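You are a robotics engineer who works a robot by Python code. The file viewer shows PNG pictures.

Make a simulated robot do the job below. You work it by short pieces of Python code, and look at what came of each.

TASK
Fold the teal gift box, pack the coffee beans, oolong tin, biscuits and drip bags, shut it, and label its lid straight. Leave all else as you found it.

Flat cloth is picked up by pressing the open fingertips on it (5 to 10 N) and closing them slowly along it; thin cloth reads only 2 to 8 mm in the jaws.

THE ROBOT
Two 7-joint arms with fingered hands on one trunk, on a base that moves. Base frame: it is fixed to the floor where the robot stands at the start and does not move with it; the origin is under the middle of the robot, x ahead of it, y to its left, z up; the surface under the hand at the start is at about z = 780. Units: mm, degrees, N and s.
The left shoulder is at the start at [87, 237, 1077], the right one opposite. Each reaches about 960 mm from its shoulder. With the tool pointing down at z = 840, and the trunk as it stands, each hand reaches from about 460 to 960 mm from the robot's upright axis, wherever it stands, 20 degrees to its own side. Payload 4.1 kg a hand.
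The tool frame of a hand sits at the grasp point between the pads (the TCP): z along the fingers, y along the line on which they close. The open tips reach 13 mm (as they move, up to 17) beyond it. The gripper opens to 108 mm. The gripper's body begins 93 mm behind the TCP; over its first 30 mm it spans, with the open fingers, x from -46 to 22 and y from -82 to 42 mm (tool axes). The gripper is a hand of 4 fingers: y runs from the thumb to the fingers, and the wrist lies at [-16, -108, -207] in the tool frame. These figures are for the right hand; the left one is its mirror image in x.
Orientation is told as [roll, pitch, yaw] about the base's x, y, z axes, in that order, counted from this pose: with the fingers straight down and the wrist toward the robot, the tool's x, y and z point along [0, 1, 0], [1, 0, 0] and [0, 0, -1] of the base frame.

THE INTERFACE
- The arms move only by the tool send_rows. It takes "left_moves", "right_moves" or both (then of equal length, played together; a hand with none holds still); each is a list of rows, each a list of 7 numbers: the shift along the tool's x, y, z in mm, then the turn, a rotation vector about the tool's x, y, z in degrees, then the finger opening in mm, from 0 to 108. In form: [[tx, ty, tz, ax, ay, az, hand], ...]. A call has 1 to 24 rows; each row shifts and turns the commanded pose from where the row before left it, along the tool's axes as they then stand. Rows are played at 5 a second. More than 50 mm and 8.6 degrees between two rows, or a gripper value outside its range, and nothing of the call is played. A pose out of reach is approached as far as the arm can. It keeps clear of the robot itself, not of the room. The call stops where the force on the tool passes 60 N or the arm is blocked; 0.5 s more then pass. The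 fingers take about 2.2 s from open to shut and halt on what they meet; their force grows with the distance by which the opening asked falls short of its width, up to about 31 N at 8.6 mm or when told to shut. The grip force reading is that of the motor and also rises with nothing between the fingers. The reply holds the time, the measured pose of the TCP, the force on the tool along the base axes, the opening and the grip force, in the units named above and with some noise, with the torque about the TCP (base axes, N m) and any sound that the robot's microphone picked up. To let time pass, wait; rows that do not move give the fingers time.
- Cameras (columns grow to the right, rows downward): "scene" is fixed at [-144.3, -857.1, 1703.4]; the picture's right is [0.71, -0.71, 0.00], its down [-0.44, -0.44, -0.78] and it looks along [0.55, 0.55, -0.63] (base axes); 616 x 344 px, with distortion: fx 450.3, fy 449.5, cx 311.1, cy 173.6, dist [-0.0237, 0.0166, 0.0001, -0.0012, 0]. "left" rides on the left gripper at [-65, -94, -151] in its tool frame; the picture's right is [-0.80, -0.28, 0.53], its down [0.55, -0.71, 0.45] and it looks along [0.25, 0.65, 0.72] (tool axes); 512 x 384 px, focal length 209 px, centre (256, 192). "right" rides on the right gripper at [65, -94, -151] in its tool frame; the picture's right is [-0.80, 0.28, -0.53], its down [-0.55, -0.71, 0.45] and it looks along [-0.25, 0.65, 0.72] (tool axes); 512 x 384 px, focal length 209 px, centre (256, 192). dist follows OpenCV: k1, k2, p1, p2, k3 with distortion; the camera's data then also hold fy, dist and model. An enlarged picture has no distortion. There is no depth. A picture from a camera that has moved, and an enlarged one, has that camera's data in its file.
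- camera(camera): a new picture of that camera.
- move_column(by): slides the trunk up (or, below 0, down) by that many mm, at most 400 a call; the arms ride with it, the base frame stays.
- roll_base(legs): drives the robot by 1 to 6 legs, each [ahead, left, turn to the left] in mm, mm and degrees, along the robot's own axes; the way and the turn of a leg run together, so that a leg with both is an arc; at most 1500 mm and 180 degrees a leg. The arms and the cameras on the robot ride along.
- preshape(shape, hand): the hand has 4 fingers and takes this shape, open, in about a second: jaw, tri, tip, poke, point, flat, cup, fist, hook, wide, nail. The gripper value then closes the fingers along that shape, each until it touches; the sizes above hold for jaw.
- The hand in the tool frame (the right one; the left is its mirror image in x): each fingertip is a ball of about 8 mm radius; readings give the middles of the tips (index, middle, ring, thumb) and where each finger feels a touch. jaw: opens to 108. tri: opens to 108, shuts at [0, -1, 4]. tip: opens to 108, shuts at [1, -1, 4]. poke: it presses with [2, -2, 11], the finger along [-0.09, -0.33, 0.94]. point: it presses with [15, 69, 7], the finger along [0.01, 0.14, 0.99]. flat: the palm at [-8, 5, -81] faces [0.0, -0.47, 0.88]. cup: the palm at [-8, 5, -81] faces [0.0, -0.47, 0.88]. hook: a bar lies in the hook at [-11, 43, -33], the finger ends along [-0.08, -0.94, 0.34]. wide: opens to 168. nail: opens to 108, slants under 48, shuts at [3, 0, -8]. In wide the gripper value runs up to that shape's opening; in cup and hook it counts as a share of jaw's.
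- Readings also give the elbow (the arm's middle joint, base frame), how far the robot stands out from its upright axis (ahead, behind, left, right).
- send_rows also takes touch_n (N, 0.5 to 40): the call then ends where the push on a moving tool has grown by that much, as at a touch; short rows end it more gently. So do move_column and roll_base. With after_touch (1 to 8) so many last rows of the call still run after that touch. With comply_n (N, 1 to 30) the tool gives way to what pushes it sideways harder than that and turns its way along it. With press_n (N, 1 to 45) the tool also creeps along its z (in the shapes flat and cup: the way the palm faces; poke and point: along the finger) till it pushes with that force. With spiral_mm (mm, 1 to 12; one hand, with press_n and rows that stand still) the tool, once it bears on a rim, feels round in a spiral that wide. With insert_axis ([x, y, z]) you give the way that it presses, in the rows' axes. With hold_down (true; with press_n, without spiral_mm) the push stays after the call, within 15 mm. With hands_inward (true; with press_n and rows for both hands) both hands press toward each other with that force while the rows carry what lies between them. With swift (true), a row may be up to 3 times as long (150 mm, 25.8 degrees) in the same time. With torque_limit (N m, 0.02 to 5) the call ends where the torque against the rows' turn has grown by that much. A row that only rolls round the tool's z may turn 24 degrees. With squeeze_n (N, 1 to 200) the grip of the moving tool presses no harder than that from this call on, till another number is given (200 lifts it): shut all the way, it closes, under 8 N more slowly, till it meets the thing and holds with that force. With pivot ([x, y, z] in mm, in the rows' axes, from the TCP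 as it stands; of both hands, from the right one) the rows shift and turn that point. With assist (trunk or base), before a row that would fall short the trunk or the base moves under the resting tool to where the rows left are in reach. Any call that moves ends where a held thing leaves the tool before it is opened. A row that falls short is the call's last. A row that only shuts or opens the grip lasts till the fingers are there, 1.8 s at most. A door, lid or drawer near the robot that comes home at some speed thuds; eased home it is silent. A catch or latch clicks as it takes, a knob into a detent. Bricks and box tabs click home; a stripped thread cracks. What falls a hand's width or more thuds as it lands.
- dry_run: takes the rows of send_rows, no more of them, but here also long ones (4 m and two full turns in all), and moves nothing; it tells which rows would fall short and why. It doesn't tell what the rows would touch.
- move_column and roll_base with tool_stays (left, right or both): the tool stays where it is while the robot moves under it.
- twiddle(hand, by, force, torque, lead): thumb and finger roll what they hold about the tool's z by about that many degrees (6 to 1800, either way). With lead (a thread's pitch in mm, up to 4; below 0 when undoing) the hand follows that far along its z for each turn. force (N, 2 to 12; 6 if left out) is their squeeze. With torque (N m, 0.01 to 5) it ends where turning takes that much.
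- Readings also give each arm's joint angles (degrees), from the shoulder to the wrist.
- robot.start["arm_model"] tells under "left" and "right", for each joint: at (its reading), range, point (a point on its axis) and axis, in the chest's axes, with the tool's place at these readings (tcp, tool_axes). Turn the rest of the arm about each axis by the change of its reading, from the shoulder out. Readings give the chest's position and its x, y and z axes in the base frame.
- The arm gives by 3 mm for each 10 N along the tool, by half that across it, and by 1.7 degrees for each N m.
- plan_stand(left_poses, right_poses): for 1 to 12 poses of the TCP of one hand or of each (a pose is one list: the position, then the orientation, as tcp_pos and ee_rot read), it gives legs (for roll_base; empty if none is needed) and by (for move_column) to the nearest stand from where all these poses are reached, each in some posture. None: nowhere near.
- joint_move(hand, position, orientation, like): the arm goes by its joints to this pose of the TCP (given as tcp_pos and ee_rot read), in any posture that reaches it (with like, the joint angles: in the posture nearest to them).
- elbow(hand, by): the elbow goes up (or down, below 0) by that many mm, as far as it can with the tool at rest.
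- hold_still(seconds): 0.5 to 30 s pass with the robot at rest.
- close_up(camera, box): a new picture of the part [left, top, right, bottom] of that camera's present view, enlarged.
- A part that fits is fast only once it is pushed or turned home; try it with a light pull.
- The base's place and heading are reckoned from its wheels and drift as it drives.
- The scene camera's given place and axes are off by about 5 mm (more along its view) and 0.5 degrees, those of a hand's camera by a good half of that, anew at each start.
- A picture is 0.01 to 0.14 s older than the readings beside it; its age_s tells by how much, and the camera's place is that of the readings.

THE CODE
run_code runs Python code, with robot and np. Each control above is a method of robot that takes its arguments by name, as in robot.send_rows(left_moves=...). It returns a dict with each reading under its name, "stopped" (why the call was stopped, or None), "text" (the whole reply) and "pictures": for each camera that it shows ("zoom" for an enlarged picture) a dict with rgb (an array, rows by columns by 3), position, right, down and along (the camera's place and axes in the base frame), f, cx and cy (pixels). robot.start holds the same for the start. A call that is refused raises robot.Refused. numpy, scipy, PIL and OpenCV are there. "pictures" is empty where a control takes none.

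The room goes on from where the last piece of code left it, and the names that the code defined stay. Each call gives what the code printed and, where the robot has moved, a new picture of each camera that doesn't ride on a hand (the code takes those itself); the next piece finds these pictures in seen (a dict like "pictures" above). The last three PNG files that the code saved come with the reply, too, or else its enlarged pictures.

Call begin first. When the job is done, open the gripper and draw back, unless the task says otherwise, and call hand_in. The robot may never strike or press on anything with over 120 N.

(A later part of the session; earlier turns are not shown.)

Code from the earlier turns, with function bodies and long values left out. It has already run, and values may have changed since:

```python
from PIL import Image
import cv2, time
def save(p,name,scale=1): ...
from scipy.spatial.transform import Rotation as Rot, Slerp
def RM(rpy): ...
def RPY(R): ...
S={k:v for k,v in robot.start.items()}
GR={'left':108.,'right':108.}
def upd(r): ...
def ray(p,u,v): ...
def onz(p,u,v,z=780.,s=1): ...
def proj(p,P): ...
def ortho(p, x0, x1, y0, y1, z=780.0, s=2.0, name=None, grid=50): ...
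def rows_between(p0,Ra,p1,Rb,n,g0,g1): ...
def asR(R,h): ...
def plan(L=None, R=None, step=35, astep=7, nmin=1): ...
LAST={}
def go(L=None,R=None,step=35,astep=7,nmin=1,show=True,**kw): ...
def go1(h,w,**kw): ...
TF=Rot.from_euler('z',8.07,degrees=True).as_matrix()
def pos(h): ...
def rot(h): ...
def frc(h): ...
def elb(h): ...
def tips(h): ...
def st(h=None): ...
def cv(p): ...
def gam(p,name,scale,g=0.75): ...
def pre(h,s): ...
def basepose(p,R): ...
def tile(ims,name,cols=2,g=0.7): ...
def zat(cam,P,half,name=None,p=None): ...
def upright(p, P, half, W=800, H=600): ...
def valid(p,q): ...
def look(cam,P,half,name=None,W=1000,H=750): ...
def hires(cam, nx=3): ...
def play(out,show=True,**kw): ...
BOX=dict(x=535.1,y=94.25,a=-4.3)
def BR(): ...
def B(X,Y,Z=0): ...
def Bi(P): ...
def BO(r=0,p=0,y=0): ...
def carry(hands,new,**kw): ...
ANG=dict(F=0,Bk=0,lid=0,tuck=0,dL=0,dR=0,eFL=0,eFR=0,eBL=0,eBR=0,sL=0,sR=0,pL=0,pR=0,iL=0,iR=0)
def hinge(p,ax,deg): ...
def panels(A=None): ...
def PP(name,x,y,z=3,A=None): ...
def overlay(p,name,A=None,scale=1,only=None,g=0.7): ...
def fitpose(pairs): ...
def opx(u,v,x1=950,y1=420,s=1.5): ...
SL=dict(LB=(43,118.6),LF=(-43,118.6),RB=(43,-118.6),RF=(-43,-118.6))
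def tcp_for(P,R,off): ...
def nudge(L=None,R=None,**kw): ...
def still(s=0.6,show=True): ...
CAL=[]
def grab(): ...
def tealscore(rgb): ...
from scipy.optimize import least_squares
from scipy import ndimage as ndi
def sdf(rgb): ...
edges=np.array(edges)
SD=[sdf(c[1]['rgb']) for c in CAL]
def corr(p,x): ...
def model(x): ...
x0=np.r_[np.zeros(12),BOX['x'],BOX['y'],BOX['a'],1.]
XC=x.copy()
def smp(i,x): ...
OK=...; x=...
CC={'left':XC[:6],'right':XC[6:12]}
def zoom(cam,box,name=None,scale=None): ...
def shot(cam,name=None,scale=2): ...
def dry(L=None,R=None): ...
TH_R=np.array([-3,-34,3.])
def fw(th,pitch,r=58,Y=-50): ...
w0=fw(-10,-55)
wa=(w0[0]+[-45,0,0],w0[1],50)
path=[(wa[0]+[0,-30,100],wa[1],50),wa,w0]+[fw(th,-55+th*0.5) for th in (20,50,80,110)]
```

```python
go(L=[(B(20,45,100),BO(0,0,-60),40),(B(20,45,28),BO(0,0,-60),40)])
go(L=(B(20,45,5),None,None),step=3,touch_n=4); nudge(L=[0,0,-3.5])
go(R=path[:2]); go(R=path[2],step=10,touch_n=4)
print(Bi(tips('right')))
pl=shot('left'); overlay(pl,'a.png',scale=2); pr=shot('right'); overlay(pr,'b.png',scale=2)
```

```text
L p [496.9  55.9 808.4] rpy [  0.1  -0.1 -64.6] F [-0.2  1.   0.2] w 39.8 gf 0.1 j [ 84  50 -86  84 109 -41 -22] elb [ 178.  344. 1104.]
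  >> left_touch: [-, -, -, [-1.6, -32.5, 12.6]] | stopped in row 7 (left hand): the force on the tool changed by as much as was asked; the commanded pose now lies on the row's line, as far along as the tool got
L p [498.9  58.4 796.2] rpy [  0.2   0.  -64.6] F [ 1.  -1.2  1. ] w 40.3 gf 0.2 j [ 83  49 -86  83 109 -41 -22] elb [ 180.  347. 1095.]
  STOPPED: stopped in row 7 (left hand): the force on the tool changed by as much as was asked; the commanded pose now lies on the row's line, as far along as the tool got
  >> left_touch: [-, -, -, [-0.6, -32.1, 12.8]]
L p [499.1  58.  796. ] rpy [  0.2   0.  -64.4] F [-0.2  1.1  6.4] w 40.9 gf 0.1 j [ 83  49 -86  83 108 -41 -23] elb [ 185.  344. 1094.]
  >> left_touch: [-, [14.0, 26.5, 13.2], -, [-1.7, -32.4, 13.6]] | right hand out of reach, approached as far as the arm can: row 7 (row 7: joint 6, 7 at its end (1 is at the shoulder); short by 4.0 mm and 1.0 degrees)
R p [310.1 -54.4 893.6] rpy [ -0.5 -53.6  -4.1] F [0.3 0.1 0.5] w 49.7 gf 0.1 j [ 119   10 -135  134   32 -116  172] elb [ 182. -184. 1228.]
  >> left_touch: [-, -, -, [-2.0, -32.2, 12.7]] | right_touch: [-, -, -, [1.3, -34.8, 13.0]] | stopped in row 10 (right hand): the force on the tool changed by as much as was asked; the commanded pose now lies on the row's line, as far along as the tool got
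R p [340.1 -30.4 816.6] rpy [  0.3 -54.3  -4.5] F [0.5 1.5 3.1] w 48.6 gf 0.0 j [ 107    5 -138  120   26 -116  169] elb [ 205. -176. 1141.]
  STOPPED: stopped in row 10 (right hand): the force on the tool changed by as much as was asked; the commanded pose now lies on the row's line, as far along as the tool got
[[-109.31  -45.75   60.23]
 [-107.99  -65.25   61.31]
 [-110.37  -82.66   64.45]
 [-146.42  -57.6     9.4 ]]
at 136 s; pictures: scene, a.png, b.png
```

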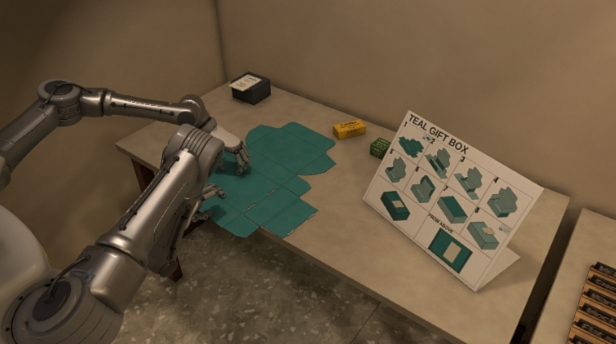

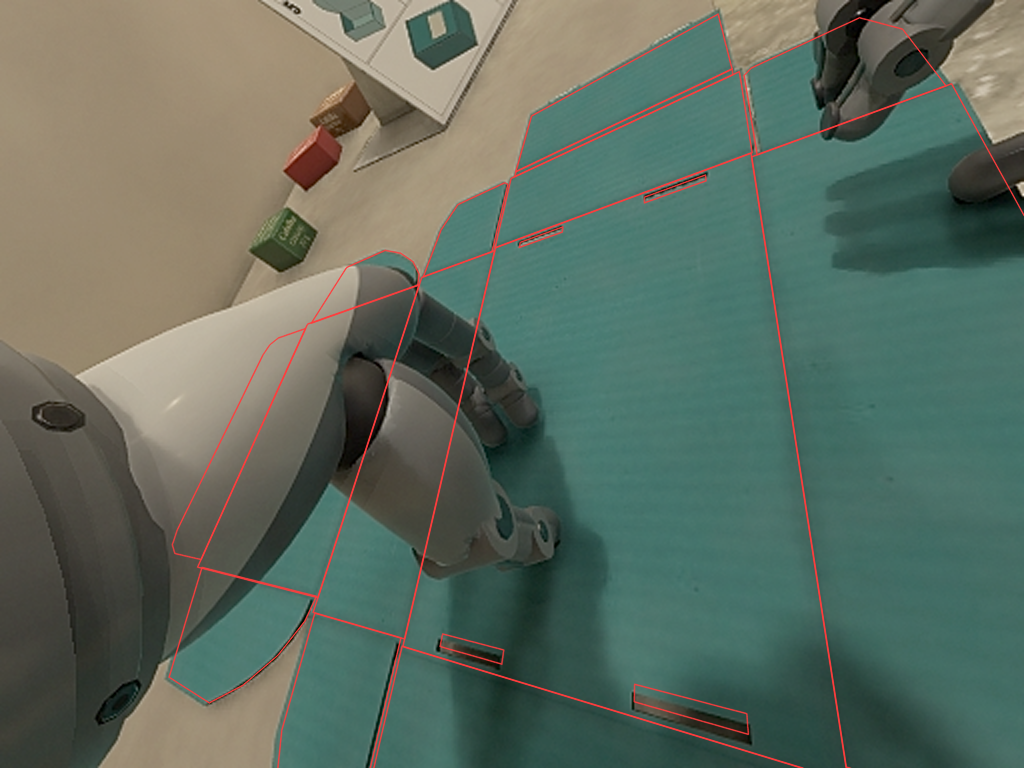

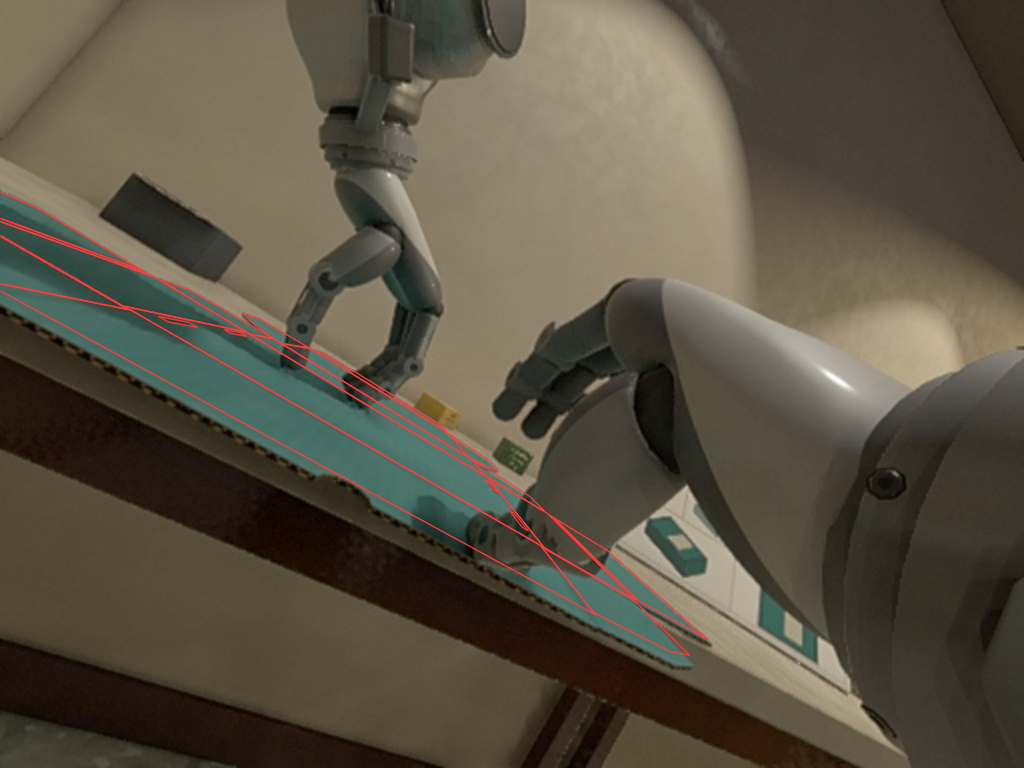

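```python
nudge(R=[-10,0,40])
AM=robot.start['arm_model']
def fk(h,q):
    m=AM[h]; Rm=np.eye(3); tr=np.zeros(3); pts=[]; axs=[]
    for i in range(7):
        a=np.array(m['axis'][i]); a=a/np.linalg.norm(a); p=np.array(m['point'][i])
        pts.append(Rm@p+tr); axs.append(Rm@a)
        Ri=Rot.from_rotvec(a*np.radians(q[i]-m['at'][i])).as_matrix()
        tr=tr+Rm@(p-Ri@p); Rm=Rm@Ri
    return Rm@np.array(m['tcp'])+tr, Rm@np.array(m['tool_axes']).T, np.array(pts), np.array(axs)
def chest(): return TF.T@np.array(S['chest position']), TF.T@np.array(S['chest axes']).T
def fkw(h,q,ch=None):
    c,C=ch or chest(); p,Rm,pts,axs=fk(h,q); return c+C@p,C@Rm,c+pts@C.T,axs@C.T
for h in ('left','right'):
    p,Rm,pts,_=fkw(h,S[h+'_joint angles']); print(p-pos(h),np.degrees(Rot.from_matrix(Rm.T@rot(h)).as_rotvec()),pts[3]-elb(h))
def ik(h,p,Rm,q0,ch=None,it=60,center=0.0):
    q=np.array(q0,float); rg=np.array(AM[h]['range'])
    for k in range(it):
        pc,Rc,pts,axs=fkw(h,q,ch)
        e=np.r_[(p-pc)/300,Rot.from_matrix(Rm@Rc.T).as_rotvec()]
        J=np.vstack([np.cross(axs,pc-pts).T/300,axs.T])
        if np.linalg.norm(e)<2e-4 and k>0: break
        dq=J.T@np.linalg.solve(J@J.T+1e-3*np.eye(6),e)
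        dq*=min(1,0.35/(np.abs(dq).max()+1e-9)); q=np.clip(q+np.degrees(dq),rg[:,0],rg[:,1])
    return q,np.linalg.norm(e),pts
def margin(h,q):
    rg=np.array(AM[h]['range']); return np.minimum(q-rg[:,0],rg[:,1]-q).min()
def postures(h,p,Rm,n=50,ch=None,show=12):
    rg=np.array(AM[h]['range']); rs=np.random.RandomState(0); out=[]
    for i in range(n):
        q,e,pts=ik(h,np.array(p,float),asR(Rm,h),rs.uniform(rg[:,0]*.8,rg[:,1]*.8),ch)
        if e<2e-3: out.append((margin(h,q),q,pts[3]))
    out.sort(key=lambda o:-o[0])
    for o in out[:show]: print(round(o[0]),o[1].round().astype(int),o[2].round())
    return out
t0=time.time(); o=postures('right',w0[0],w0[1],60,show=20); print(time.time()-t0, chest()[0])
```

```text
>> left_touch: [[-13.6, 28.7, 12.6], -, -, [-1.1, -32.2, 12.8]]
R p [330.2 -31.  858.4] rpy [  0.5 -54.3  -4.4] F [-0.5  0.3  0.8] w 50.2 gf 0.0 j [ 112    7 -136  125   29 -116  169] elb [ 197. -177. 1182.]
[-2.32 -0.16  3.99] [-0.01 -0.18 -0.02] [0.7 2.3 1.3]
[-4.74  0.88  1.67] [0.11 0.03 0.  ] [-1.4   1.94  1.45]
32 [ 27   9 -63  98 -62 -78  81] [  15. -325.  731.]
32 [ 32  12 -68  98 -58 -83  84] [  43. -338.  749.]
30 [ 25   7 -61  98 -64 -75  79] [   2. -317.  724.]
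29 [ 23   6 -59  97 -66 -72  78] [ -12. -309.  718.]
29 [ 23   6 -59  97 -66 -72  78] [ -12. -309.  718.]
26 [  21    7  -48  118  124   72 -125] [ -17. -319.  716.]
25 [  15    2  -43  118  122   64 -130] [ -55. -292.  701.]
20 [ 44  17 -81 100 -47 -95  94] [ 105. -355.  801.]
19 [ 44  17 -82 100 -47 -96  94] [ 107. -355.  803.]
17 [ 10  -6 -44  96 -78 -53  71] [ -95. -242.  696.]
17 [  46   19  -69  117  137   98 -105] [ 120. -364.  818.]
15 [  7  -8 -42  96 -80 -50  70] [-108. -229.  696.]
14 [  48   19  -71  117  138  101 -103] [ 132. -364.  832.]
13 [  6 -10 -41  96 -81 -48  69] [-115. -221.  697.]
13 [  52   19  -90  101  -40 -102  101] [ 140. -355.  840.]
11 [  4 -12 -39  96 -83 -45  69] [-127. -207.  699.]
9 [ 118  -14 -137   99 -135   98  -12] [ 131.  -52. 1154.]
4 [ -1 -19 -33  95 -90 -36  68] [-157. -167.  709.]
3 [  66   19 -105  104  -25 -112  116] [ 188. -337.  915.]
2 [ -2 -21 -31  95 -92 -33  68] [-165. -156.  714.]
1.9019842147827148 [-243.75  -67.95 1065.7 ]
at 138 s; pictures: scene
```

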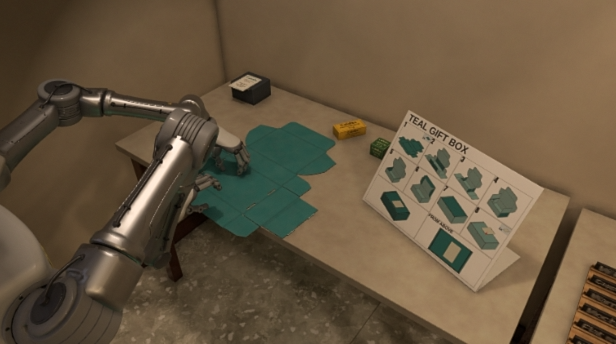

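```python
class Short(Exception): pass
def play(out,show=True,soft=False,**kw):
    n=len(next(iter(out.values()))); r=None; short=False
    for i in range(0,n,24):
        a={h+'_moves':out[h][i:i+24] for h in out}
        r=upd(robot.send_rows(**a,**kw))
        for h in out: GR[h]=out[h][min(n,i+24)-1][6]
        extra=[l for l in r['text'].split('\n') if not any(l.startswith(k) for k in ('time','left_','right_','trunk travel','robot x','stands out','chest ','at ','left joints','right joints','stopped in'))]
        if extra: print('  >>',' | '.join(extra))
        short='out of reach' in r['text']
        if r['stopped'] or short: break
    LAST['r']=r
    if show or short:
        for h in out: st(h)
    if short and not soft: raise Short('fell short')
    if r['stopped'] and 'as much as was asked' not in r['stopped'] and not soft: raise Short(r['stopped'])
    return r
def touches(h):
    l=[l for l in S['text'].split('\n') if l.startswith(h+'_touch')]
    return l[0].split(':',1)[1] if l else '-'
def st(h=None):
    for x in ([h] if h else ['left','right']):
        print(x[0].upper(),'p',pos(x).round(1),'rpy',RPY(rot(x)).round(1),'F',frc(x).round(1),'w',S[x+'_gripper_width'],'gf',S[x+'_grip_force'],'j',np.round(S[x+'_joint angles']).astype(int),'elb',elb(x).round(0),'T',touches(x))
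    if S.get('stopped'): print('  STOPPED:',S['stopped'][:70])
def elbow(h,by):
    upd(robot.elbow(hand=h,by=by)); st(h)
go(R=([310,-150,900],[0,-25,15]))
elbow('right',-300)
```

```text
R p [ 309.4 -148.3  900.4] rpy [ -0.1 -25.1  14.9] F [ 0.4  0.  -0.3] w 50.5 gf 0.0 j [ 110   56 -130  142    3  -70  131] elb [ 142. -486. 1241.] T -
R p [ 308.5 -151.1  899. ] rpy [ -0.1 -25.   14.8] F [0.9 0.5 0.3] w 50.5 gf 0.1 j [ 55  51 -65 143  10 -89  80] elb [ 122. -538.  951.] T -
at 141 s; pictures: scene
```

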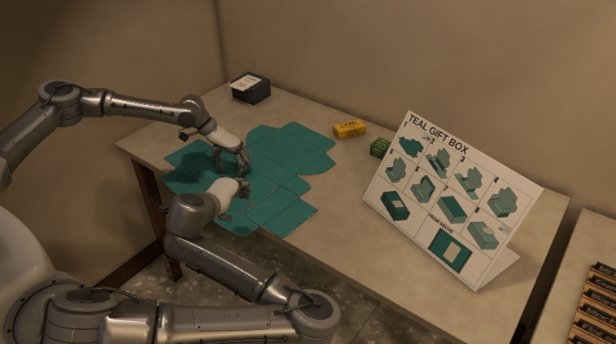

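```python
def fw(th,pitch,r=58,Y=-50,yaw=10):
    a=np.radians(th); P=B(-81.5-r*np.cos(a)-11*np.sin(a),Y,3+r*np.sin(a)-11*np.cos(a)); R=BO(0,pitch,yaw)
    return (tcp_for(P,R,TH_R),R,50)
def dry(L=None,R=None,step=45,astep=8):
    out=plan(L,R,step=step,astep=astep)
    while len(next(iter(out.values())))>24:
        step*=1.3; astep*=1.3; out=plan(L,R,step=step,astep=astep)
    r=robot.dry_run(**{h+'_moves':out[h] for h in out}); print('DRY:',' | '.join(l for l in r['text'].split('\n') if 'fingertips' not in l)); return 'every row is in reach' in r['text']
elbow('right',-120)
w0=fw(-10,-55); wa=(w0[0]+[-42,0,0],w0[1],50)
path=[(wa[0]+[0,-30,60],BO(0,-40,10),50),wa,w0]+[fw(th,-55+th*0.5) for th in (20,50,80,110)]
if dry(R=path):
    go(R=path[:2]); go(R=path[2],step=10,touch_n=4)
print(Bi(tips('right')))
pl=shot('left'); overlay(pl,'a.png',scale=2); pr=shot('right'); overlay(pr,'b.png',scale=2)
```

```text
R p [ 308.2 -150.6  899. ] rpy [  0.2 -25.   14.8] F [ 0.4 -1.1 -0.1] w 50.5 gf 0.1 j [ 40  35 -47 142   6 -96  58] elb [  92. -479.  835.] T -
DRY: every row is in reach
R p [310.8 -20.1 790.1] rpy [ -1.  -55.2   6.3] F [-0.2  0.   0. ] w 50.5 gf 0.0 j [ 34  19 -76 108 -56 -83  86] elb [  53. -385.  758.] T -
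R p [351.4 -19.2 791. ] rpy [ -0.2 -55.2   5.9] F [-0.2  0.2  0.6] w 50.5 gf 0.1 j [ 36  20 -74 104 -52 -79  88] elb [  70. -384.  769.] T -
[[-101.23  -30.14   34.91]
 [ -96.57  -49.12   36.11]
 [ -95.94  -66.67   39.3 ]
 [-135.88  -48.75  -18.99]]
at 146 s; pictures: scene, a.png, b.png
```

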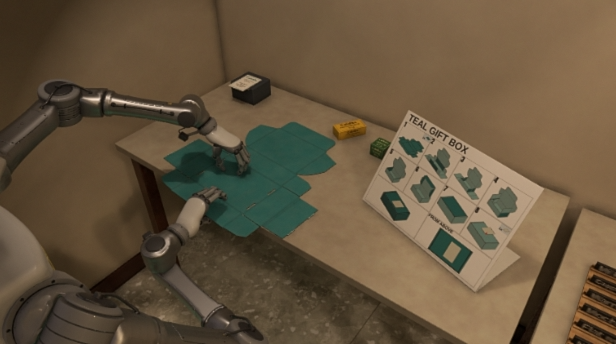

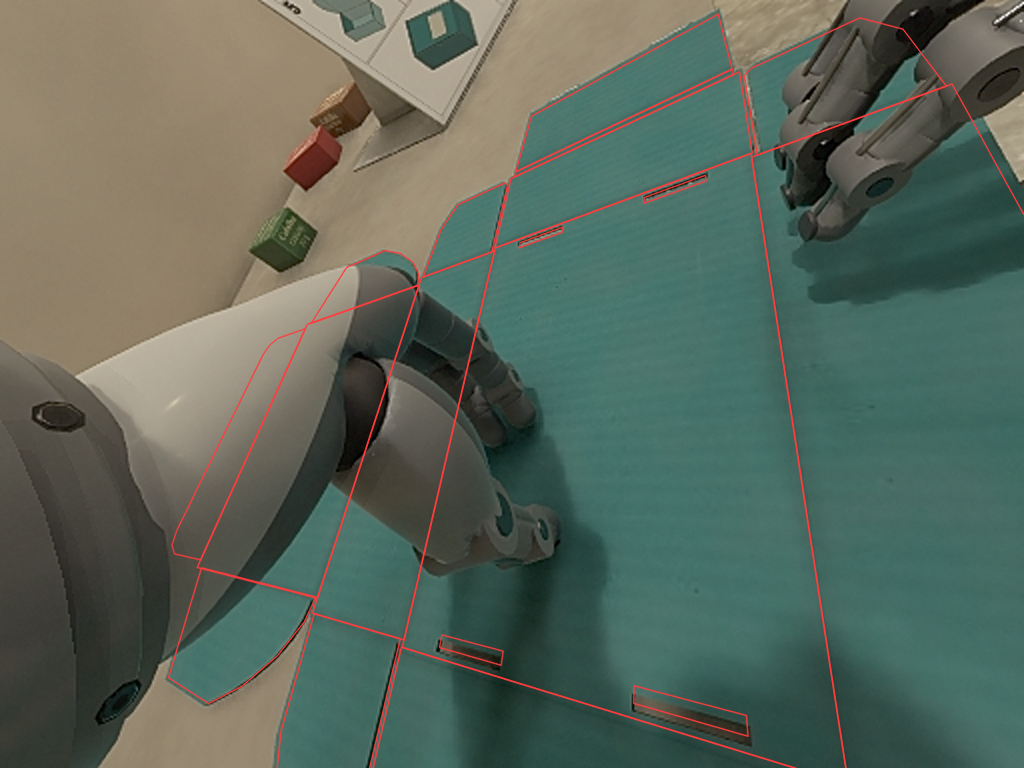

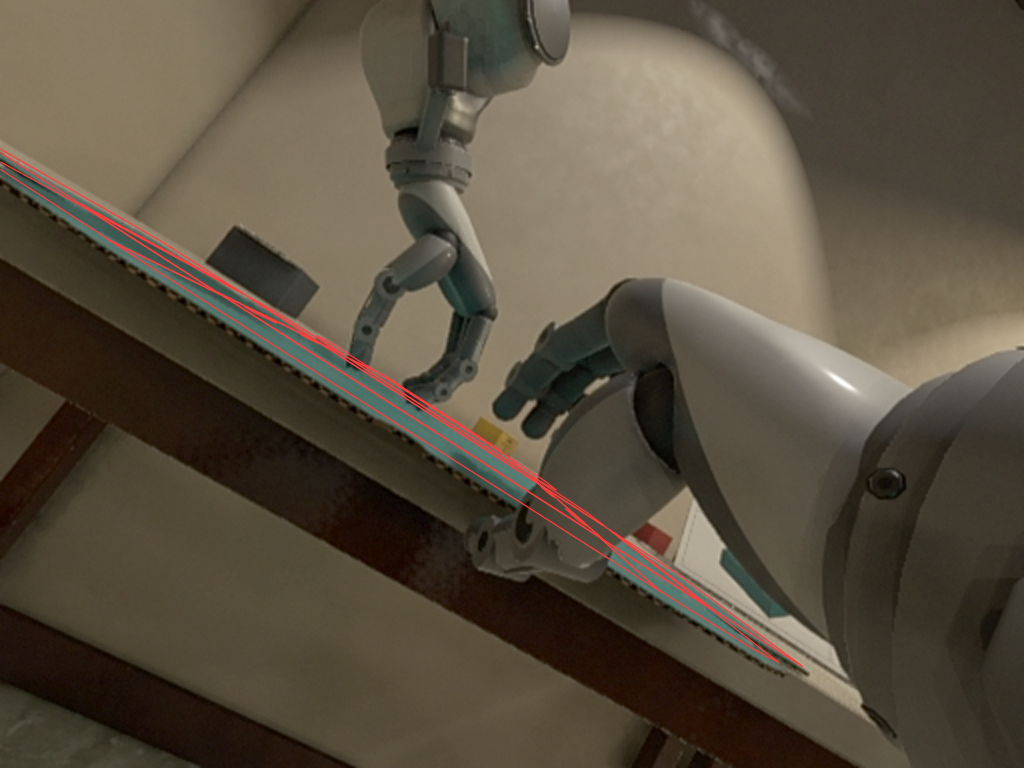

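```python
for th in (5,20,35,50):
    go(R=fw(th,-55+max(th,0)*0.5),step=6,show=False); still(0.8,False); print(th,frc('right').round(1),touches('right'),frc('left').round(1))
pl=shot('left'); overlay(pl,'a.png',A=dict(F=50),scale=2); pr=shot('right'); overlay(pr,'b.png',A=dict(F=50),scale=2)
```

```text
5 [ 0.  -0.6 -1.5]  [-, -, -, [-2.7, -32.7, -16.6]] [-0.6 -0.8  4.6]
20 [-3.4 -1.5 -2.9]  [-, -, -, [-3.3, -33.5, -16.8]] [0.9 0.2 7.9]
35 [-3.5 -1.7 -3.2]  [-, -, -, [-3.2, -33.5, -15.8]] [1.1 0.1 8.4]
50 [-4.2 -2.2 -3.1]  [-, -, -, [-3.3, -29.3, -6.7]] [ 2.6 -0.5  8.3]
at 154 s; pictures: scene, a.png, b.png
```

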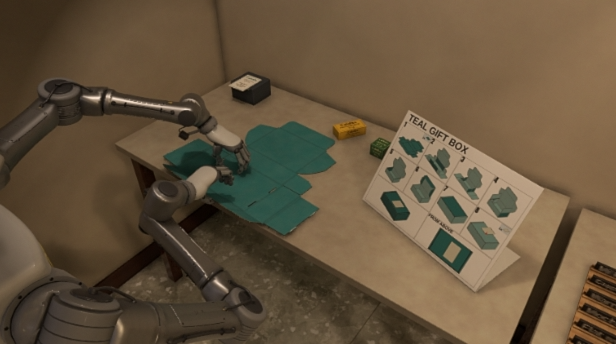

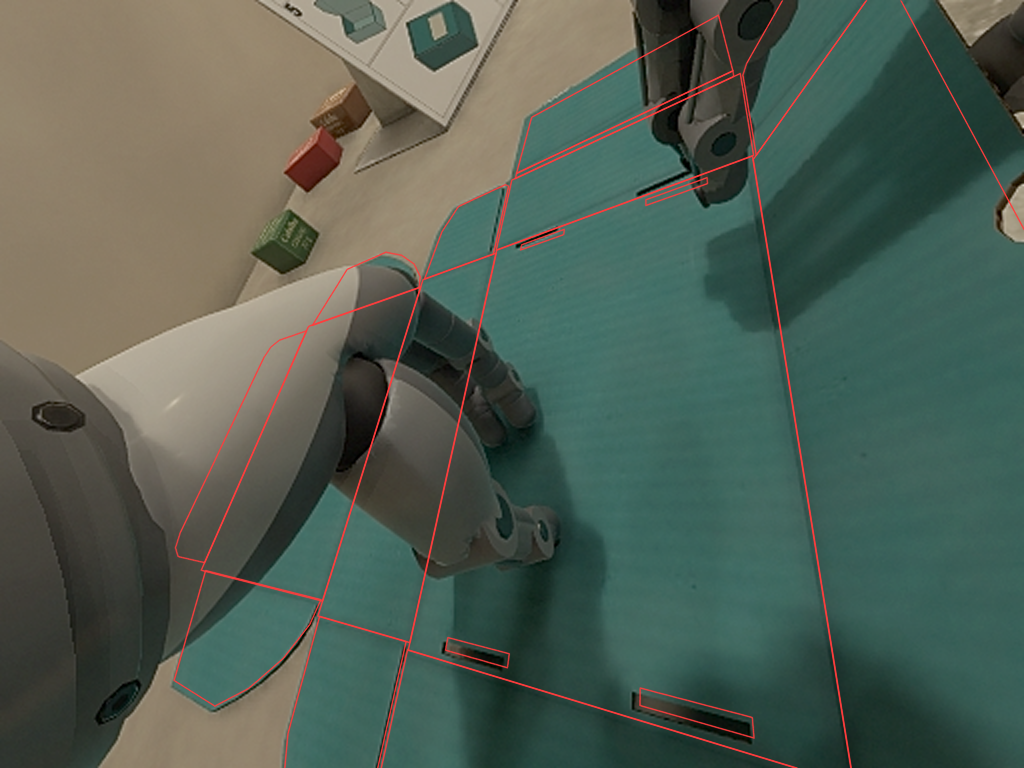

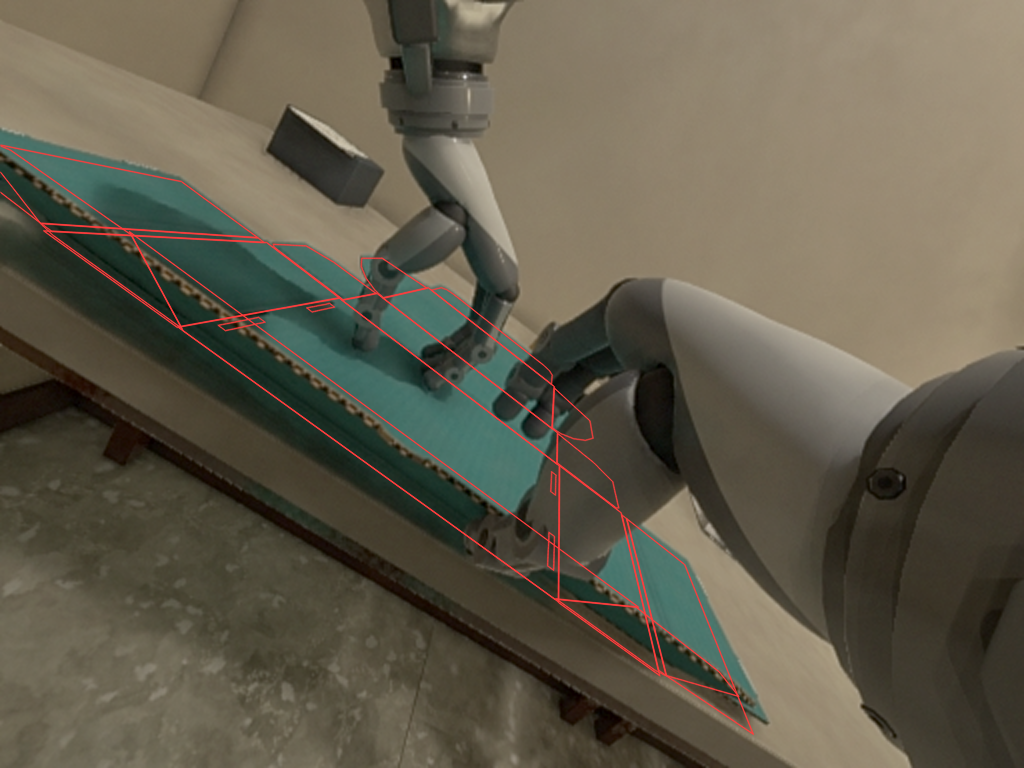

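```python
nudge(L=[0,0,-3])
for th in (65,80,95,110):
    go(R=fw(th,-55+max(th,0)*0.5),step=6,show=False); still(0.8,False); print(th,frc('right').round(1),touches('right'),frc('left').round(1))
pl=shot('left'); overlay(pl,'a.png',A=dict(F=110),scale=2); pr=shot('right'); overlay(pr,'b.png',A=dict(F=110),scale=2)
```

```text
L p [499.5  57.9 799.7] rpy [  0.3   0.1 -64.6] F [ 3.1 -0.3 11.3] w 41.9 gf 0.0 j [ 83  48 -85  82 108 -42 -23] elb [ 183.  339. 1098.] T  [-, -, -, [-2.1, -31.8, 13.2]]
65 [-4.2 -2.  -3.5]  [-, -, -, [-3.7, -28.0, 0.6]] [ 3.9 -1.5 10.4]
80 [-3.3  0.5 -3.4]  [-, -, -, [-4.2, -27.1, 0.9]] [ 3.7 -2.6 10.1]
95 [-2.3 -0.6 -0.9]  [-, -, -, [-3.1, -26.3, 1.7]] [0.3 1.3 6.6]
110 [-2.8 -1.3 -0.6]  [-, -, -, [-2.3, -26.8, -1.6]] [ 1.9 -1.6  5.8]
at 162 s; pictures: scene, a.png, b.png
```

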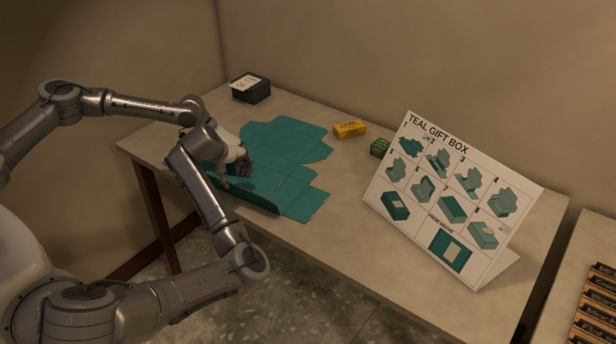

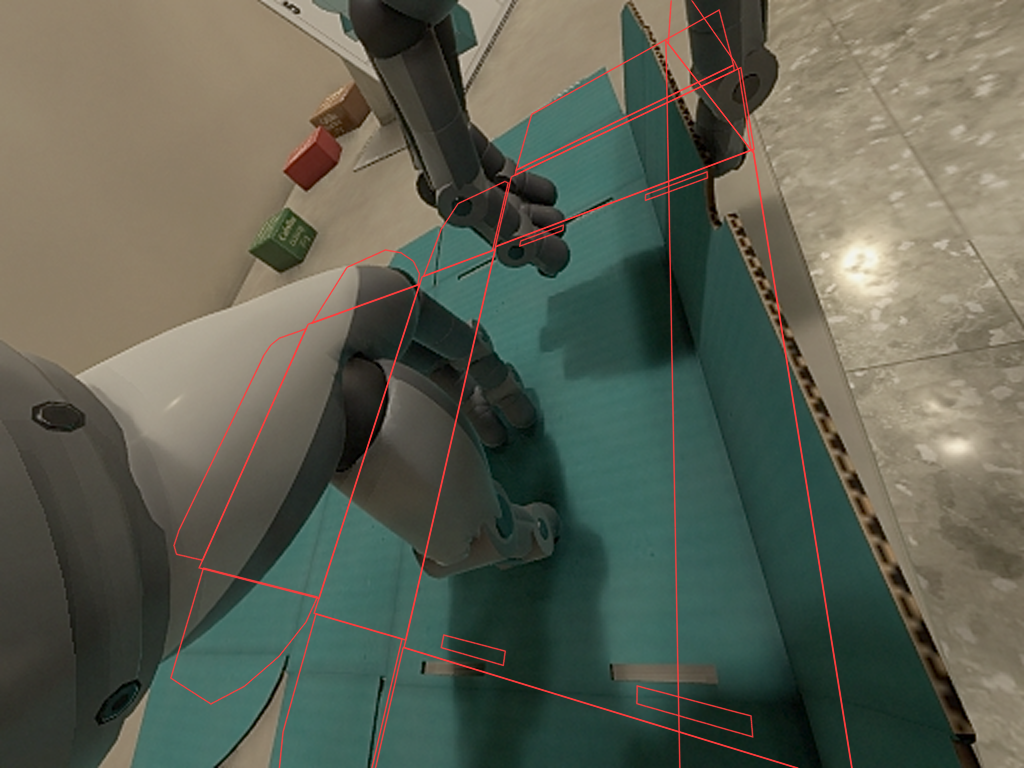

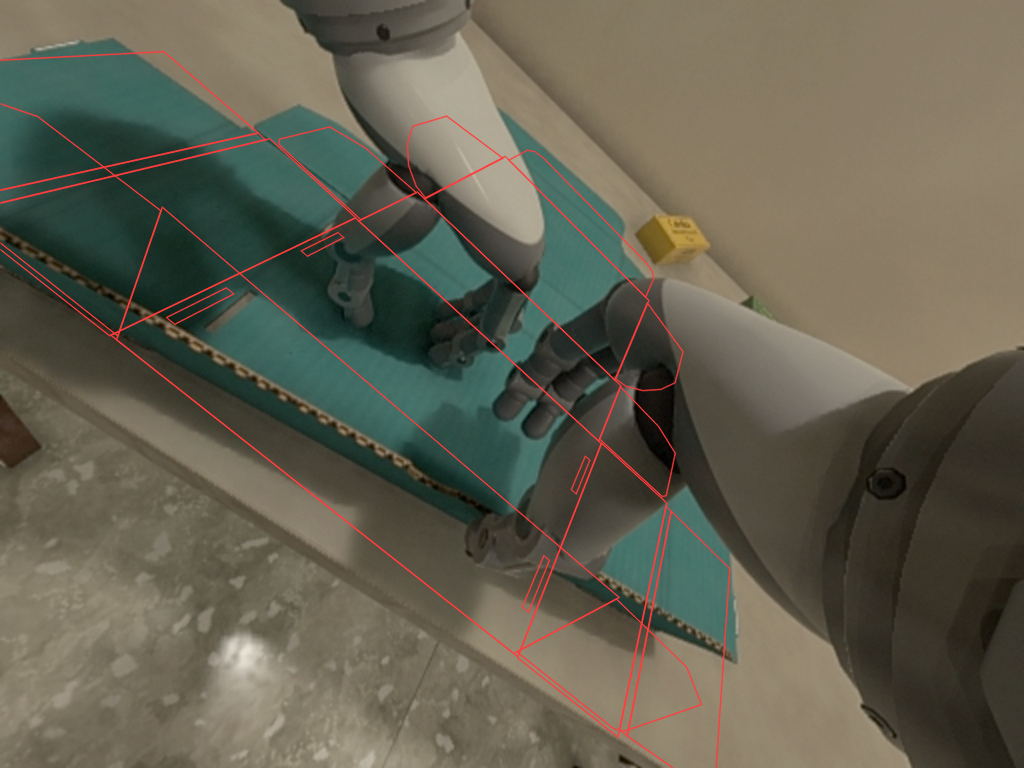

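```python
P1=pl
print(onz(pl,662,673,783.5,2),onz(pl,452,668,783.5,2),onz(pl,590,208,783.5,2),onz(pl,474,268,783.5,2))
fitpose([(SL['LF'],onz(pl,662,673,783.5,2)),(SL['LB'],onz(pl,452,668,783.5,2)),(SL['RF'],onz(pl,588,210,783.5,2)),(SL['RB'],onz(pl,476,267,783.5,2))])
nudge(R=[-28,0,0],step=5); nudge(R=[-15,0,45],step=8)
pl=shot('left'); 
def angle_from(p,name,key,x,y,u,v,s=2,z=3,A=None,rng=(-30,200)):
    best=min(np.arange(*rng,0.5),key=lambda a:np.linalg.norm(proj(p,PP(name,x,y,z,{**(A or {}),key:a}))[0]-[(u+.5)/s-.5,(v+.5)/s-.5]))
    return best,np.linalg.norm(proj(p,PP(name,x,y,z,{**(A or {}),key:best}))[0]-[(u+.5)/s-.5,(v+.5)/s-.5]).round(1)
print(angle_from(P1,'F','F',-155.2,122,955,738),angle_from(P1,'F','F',-155.2,11,727,214))
overlay(pl,'a.png',A=dict(F=60),scale=2)
```

```text
[447.73 128.23 783.5 ] [534.41 137.79 783.5 ] [ 472.84 -111.81  783.5 ] [ 563.02 -101.29  783.5 ]
{'x': np.float64(504.38823334060817), 'y': np.float64(13.45282407343348), 'a': np.float64(6.337182452196367)} res [[0.8, -1.6], [-0.4, -1.7], [0.6, 1.6], [-1.0, 1.8]]
R p [405.4 -22.8 845.5] rpy [ 0.1 -0.2  5.8] F [0.3 0.1 0.3] w 49.4 gf 0.1 j [  56   13  -46  102   21 -104   60] elb [ 168. -309.  876.] T  [-, -, -, [-3.4, -25.7, 4.9]]
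R p [389.5 -23.6 889.9] rpy [ 0.  -0.2  5.8] F [-0.3 -0.2 -0.3] w 49.8 gf 0.2 j [  61   14  -46  107   27 -109   64] elb [ 185. -317.  909.] T -
(np.float64(73.0), np.float64(8.7)) (np.float64(73.5), np.float64(0.8))
at 165 s; pictures: scene, a.png
```

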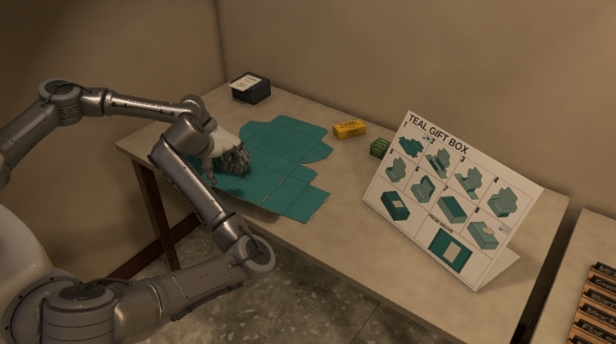

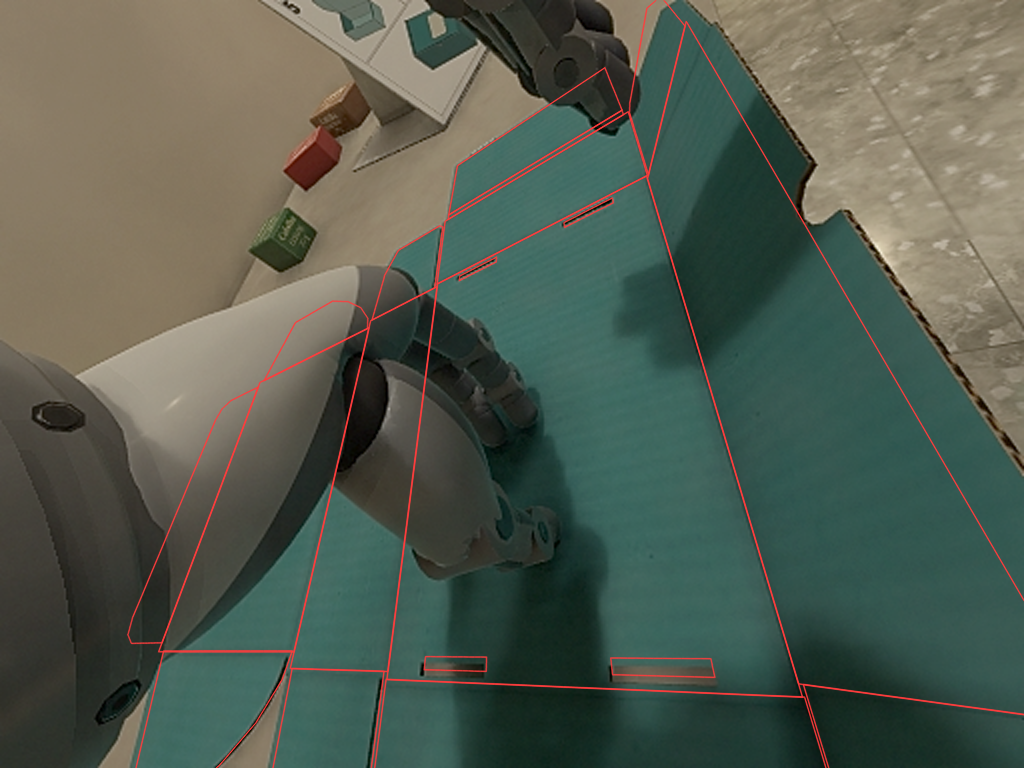

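```python
print(angle_from(pl,'F','F',-155.2,11,846,211),angle_from(pl,'F','F',-155.2,-11,814,160))
KS=1.01
def PP(name,x,y,z=3,A=None):
    T=panels(A)[name][0]; return B(*((T@np.array([x,y,z,1.]))[:3]*KS))
def overlay(p,name,A=None,scale=1,only=None,g=0.7):
    im=(255*(p['rgb']/255.)**g).astype(np.uint8)
    if scale!=1: im=cv2.resize(im,None,fx=scale,fy=scale,interpolation=cv2.INTER_CUBIC)
    for k,(T,poly) in panels(A).items():
        if only and k not in only: continue
        Q=np.array([B(*((T@np.array([x,y,3,1.]))[:3]*KS)) for x,y in poly])
        for a,b in zip(Q,np.roll(Q,-1,0)):
            seg=a+(b-a)*np.linspace(0,1,12)[:,None]
            ok=(seg-p['position'])@p['along']>20
            uv=(proj(p,seg)+.5)*scale-.5
            for i in range(11):
                if ok[i] and ok[i+1] and np.abs(uv[i:i+2]).max()<5000: cv2.line(im,tuple(np.round(uv[i]*8).astype(int).tolist()),tuple(np.round(uv[i+1]*8).astype(int).tolist()),(255,60,60),1,cv2.LINE_AA,3)
    Image.fromarray(im).save(name)
def views(A=None):
    global pl,pr
    pl=shot('left'); overlay(pl,'a.png',A=A,scale=2); pr=shot('right'); overlay(pr,'b.png',A=A,scale=2)
nudge(L=[0,0,110],R=[0,-120,60])
go(L=([420,170,950],[0,-15,-10],50),R=([480,-170,950],[0,0,30]))
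ANG['F']=50
views()
```

```text
(np.float64(48.5), np.float64(0.6)) (np.float64(49.0), np.float64(2.3))
L p [498.7  58.  903.5] rpy [  0.1  -0.2 -64.7] F [-0.4 -0.1  0.1] w 41.2 gf 0.0 j [ 90  52 -82  84 112 -49 -20] elb [ 174.  349. 1151.] T -
R p [ 390.6 -140.9  950. ] rpy [ 0.1 -0.1  5.8] F [ 0.7  0.4 -0.7] w 49.8 gf 0.0 j [  67   39  -47  119   48 -103   70] elb [ 182. -461. 1000.] T -
L p [418.9 169.7 948.7] rpy [ -0.1 -15.2 -10.1] F [-0.7 -0.3  0.2] w 49.3 gf 0.0 j [ 84  79 -88 126  39 -51  81] elb [  49.  479. 1164.] T -
R p [ 479.1 -171.5  950. ] rpy [ 0.1  0.2 30. ] F [0.1 1.3 0.6] w 49.8 gf 0.1 j [ 68  42 -43 100  60 -82  32] elb [ 182. -473. 1016.] T -
at 169 s; pictures: scene, a.png, b.png
```

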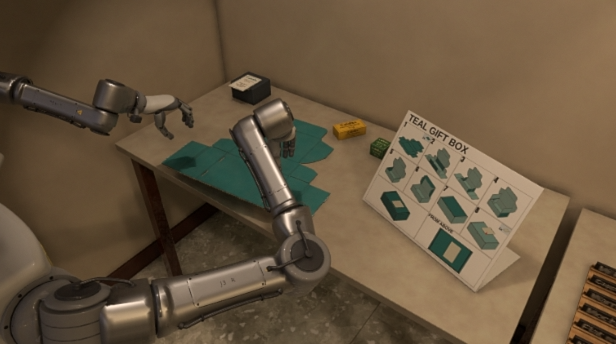

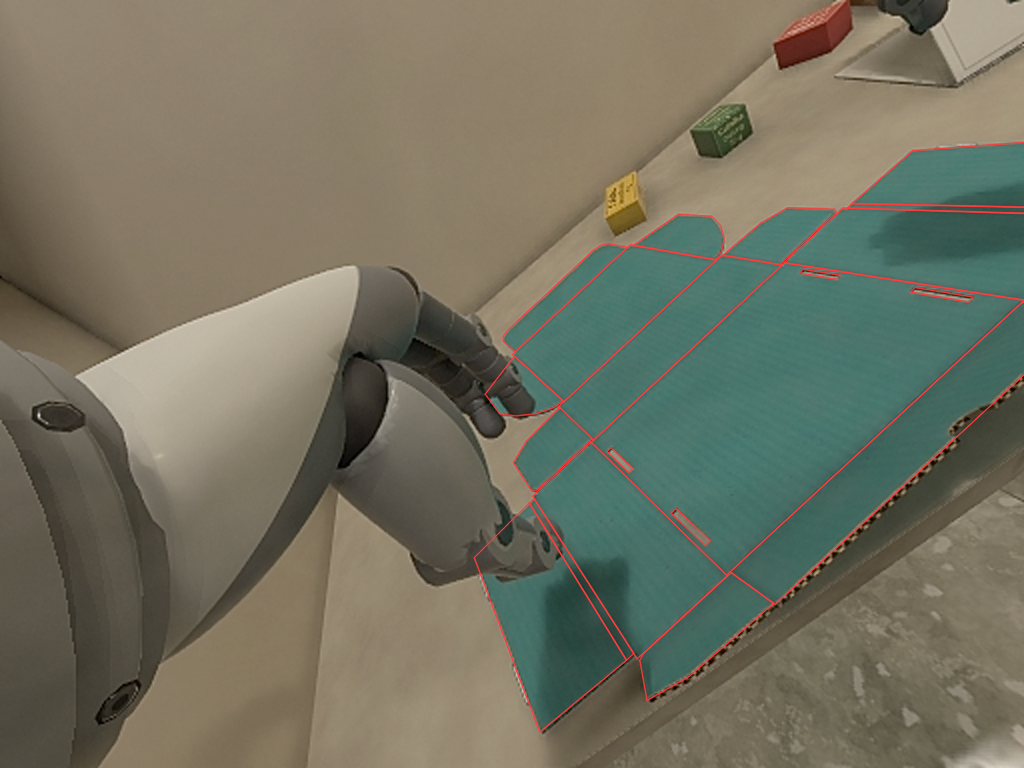

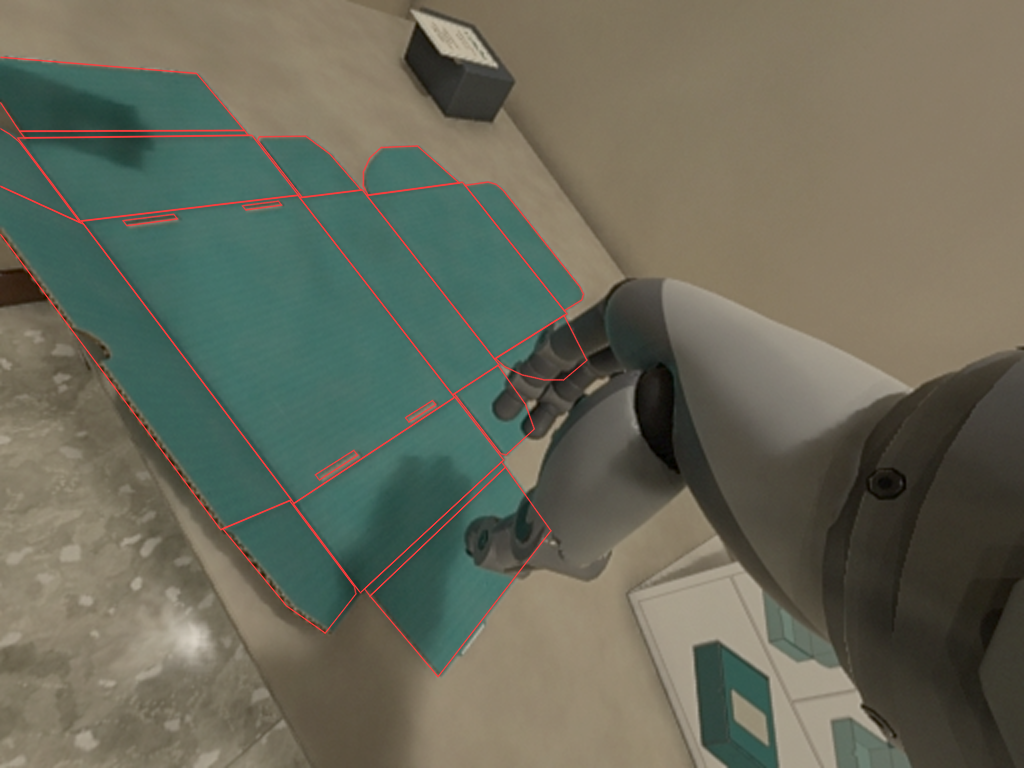

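```python
Rg=BO(0,-40,0); Pg=PP('F',-81.5-57,35,1.5)
go(R=([480,-230,980],[0,0,30]))
path=[(Pg-Rg[:,2]*60,Rg,30),(Pg,Rg,30)]
if dry(L=path):
    go(L=path[0]); go(L=path[1],step=10,touch_n=4)
    go(L=(None,None,0),squeeze_n=12); still(0.6)
views()
```

```text
R p [ 479.7 -230.1  979.9] rpy [-0.3  0.  30. ] F [-0.6  0.8  0.3] w 49.8 gf 0.2 j [ 67  48 -39 100  66 -83  28] elb [ 165. -507. 1034.] T -
DRY: every row is in reach
L p [343.4  30.8 871.6] rpy [  0.2 -39.9   6.7] F [ 0.2 -0.2  0.3] w 31.1 gf 0.0 j [  70   46  -97  134   -9 -108  112] elb [ 172.  353. 1010.] T -
L p [383.   35.5 826.7] rpy [  0.3 -39.9   6.2] F [-0.7  0.1  0. ] w 31.1 gf 0.1 j [ 68  46 -98 124 -12 -99 114] elb [164. 357. 996.] T -
L p [383.   35.6 826.7] rpy [  0.3 -39.9   6.1] F [1.  0.5 0.1] w 0.0 gf 11.6 j [ 68  46 -98 124 -12 -99 114] elb [167. 356. 992.] T  [[-7.8, -1.4, 4.0], [9.1, -2.2, 5.8], [27.8, -1.6, 0.8], [-0.8, -5.3, 2.6]]
L p [382.9  35.4 826.7] rpy [  0.3 -39.9   6. ] F [0.4 0.7 0.5] w 0.0 gf 11.9 j [ 68  46 -99 124 -12 -99 114] elb [167. 356. 992.] T  [[-7.6, -2.2, 4.3], [9.5, -2.7, 4.7], [27.0, -2.0, 1.2], [-0.4, -4.9, 3.0]]
R p [ 479.8 -229.9  979.7] rpy [-0.5  0.2 30.1] F [-0.1 -1.2  0. ] w 49.8 gf 0.0 j [ 69  48 -40 100  67 -82  28] elb [ 167. -507. 1036.] T -
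at 178 s; pictures: scene, a.png, b.png
```

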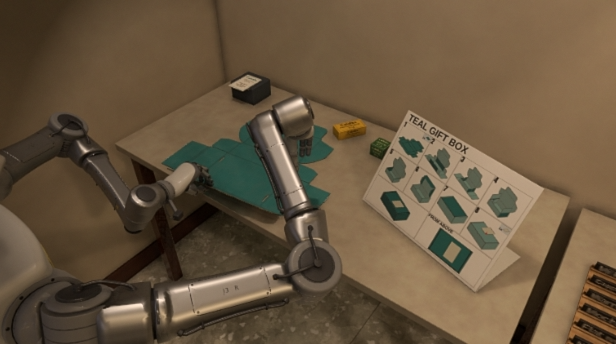

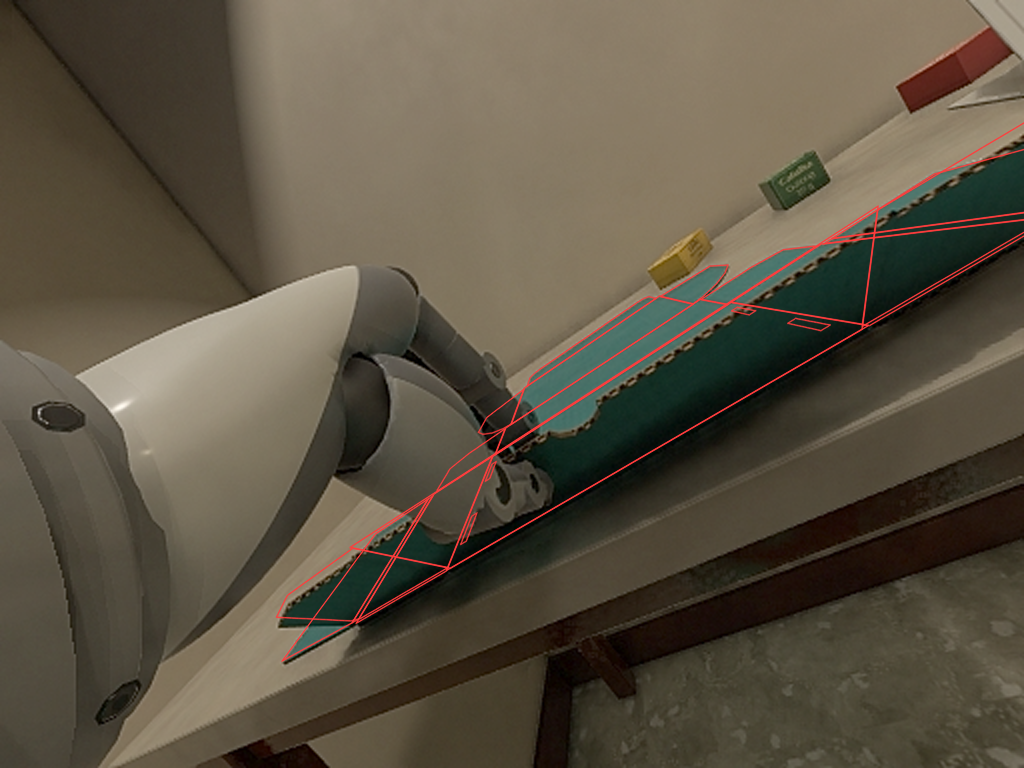

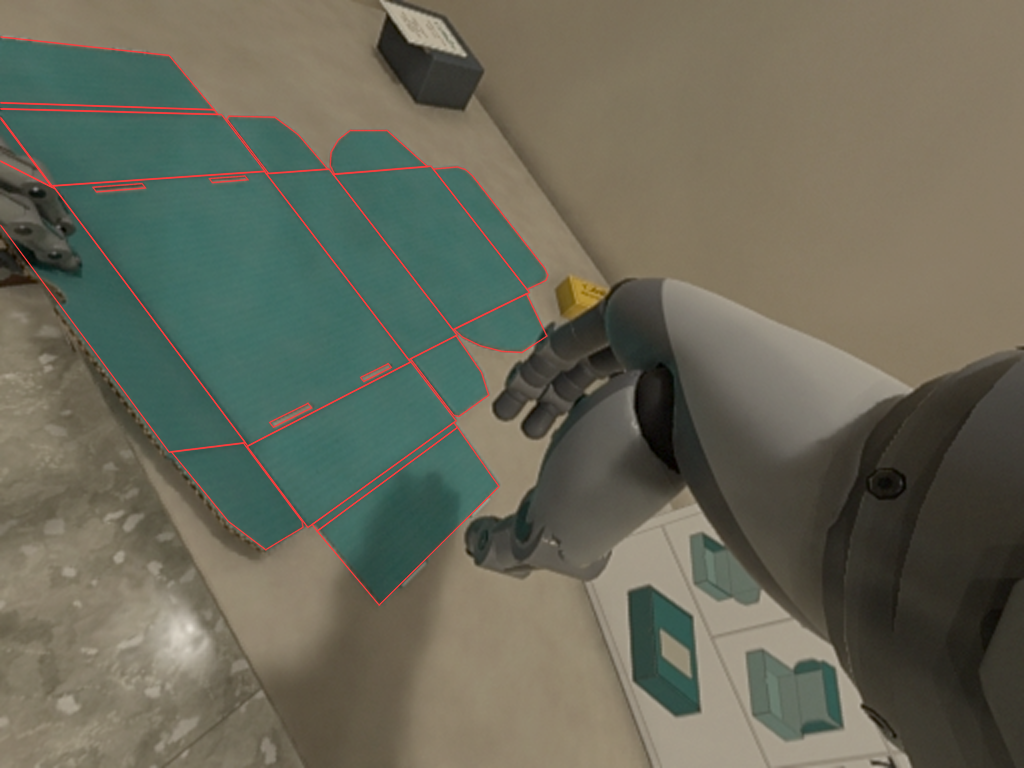

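```python
elbow('left',-80)
carry(['left'],dict(x=452,y=30,a=0),step=8,astep=2)
def arc(h,Pc,axis,angs,p0=None,R0_=None,g=None):
    p0=pos(h) if p0 is None else p0; R0_=rot(h) if R0_ is None else R0_
    out=[]
    for a in angs:
        Q=Rot.from_rotvec(np.radians(a)*np.array(axis,float)).as_matrix(); out.append((Pc+Q@(p0-Pc),Q@R0_,g))
    return out
dry(L=arc('left',B(82.3,0,2),BR()@[0,1,0],range(5,61,5)))
dry(R=[(B(118,-10,120),BO(0,0,90),70),(B(118,-10,15),BO(0,0,90),70)])
views()
```

```text
L p [382.7  35.  826.5] rpy [  0.1 -40.    6.2] F [-0.4  0.3  0.8] w 0.0 gf 12.0 j [ 55  44 -84 123 -19 -96 101] elb [134. 365. 928.] T  [[-8.0, -2.7, 3.4], [9.1, -2.8, 4.4], [25.9, -2.2, 1.3], [-0.7, -4.9, 2.9]]
L p [332.1  65.8 827.4] rpy [  0.3 -39.8  -0.4] F [-0.5  0.6  0.3] w 0.0 gf 12.0 j [ 50  53 -86 132 -25 -91 101] elb [ 95. 415. 936.] T  [[-7.7, -1.4, 4.0], [9.3, -1.5, 4.5], [28.1, -3.1, -0.5], [0.3, -4.9, 3.2]]
DRY: every row is in reach
DRY: right hand would fall short: row 7, 8 (row 7: the arm is stretched; short by 12.0 mm and 3.0 degrees; no clear posture reaches the last pose from here; it does with the base 200.0 mm ahead and 0.0 to the left; with assist the robot looks for a place from which the rows are in reach)
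at 181 s; pictures: scene, a.png, b.png
```

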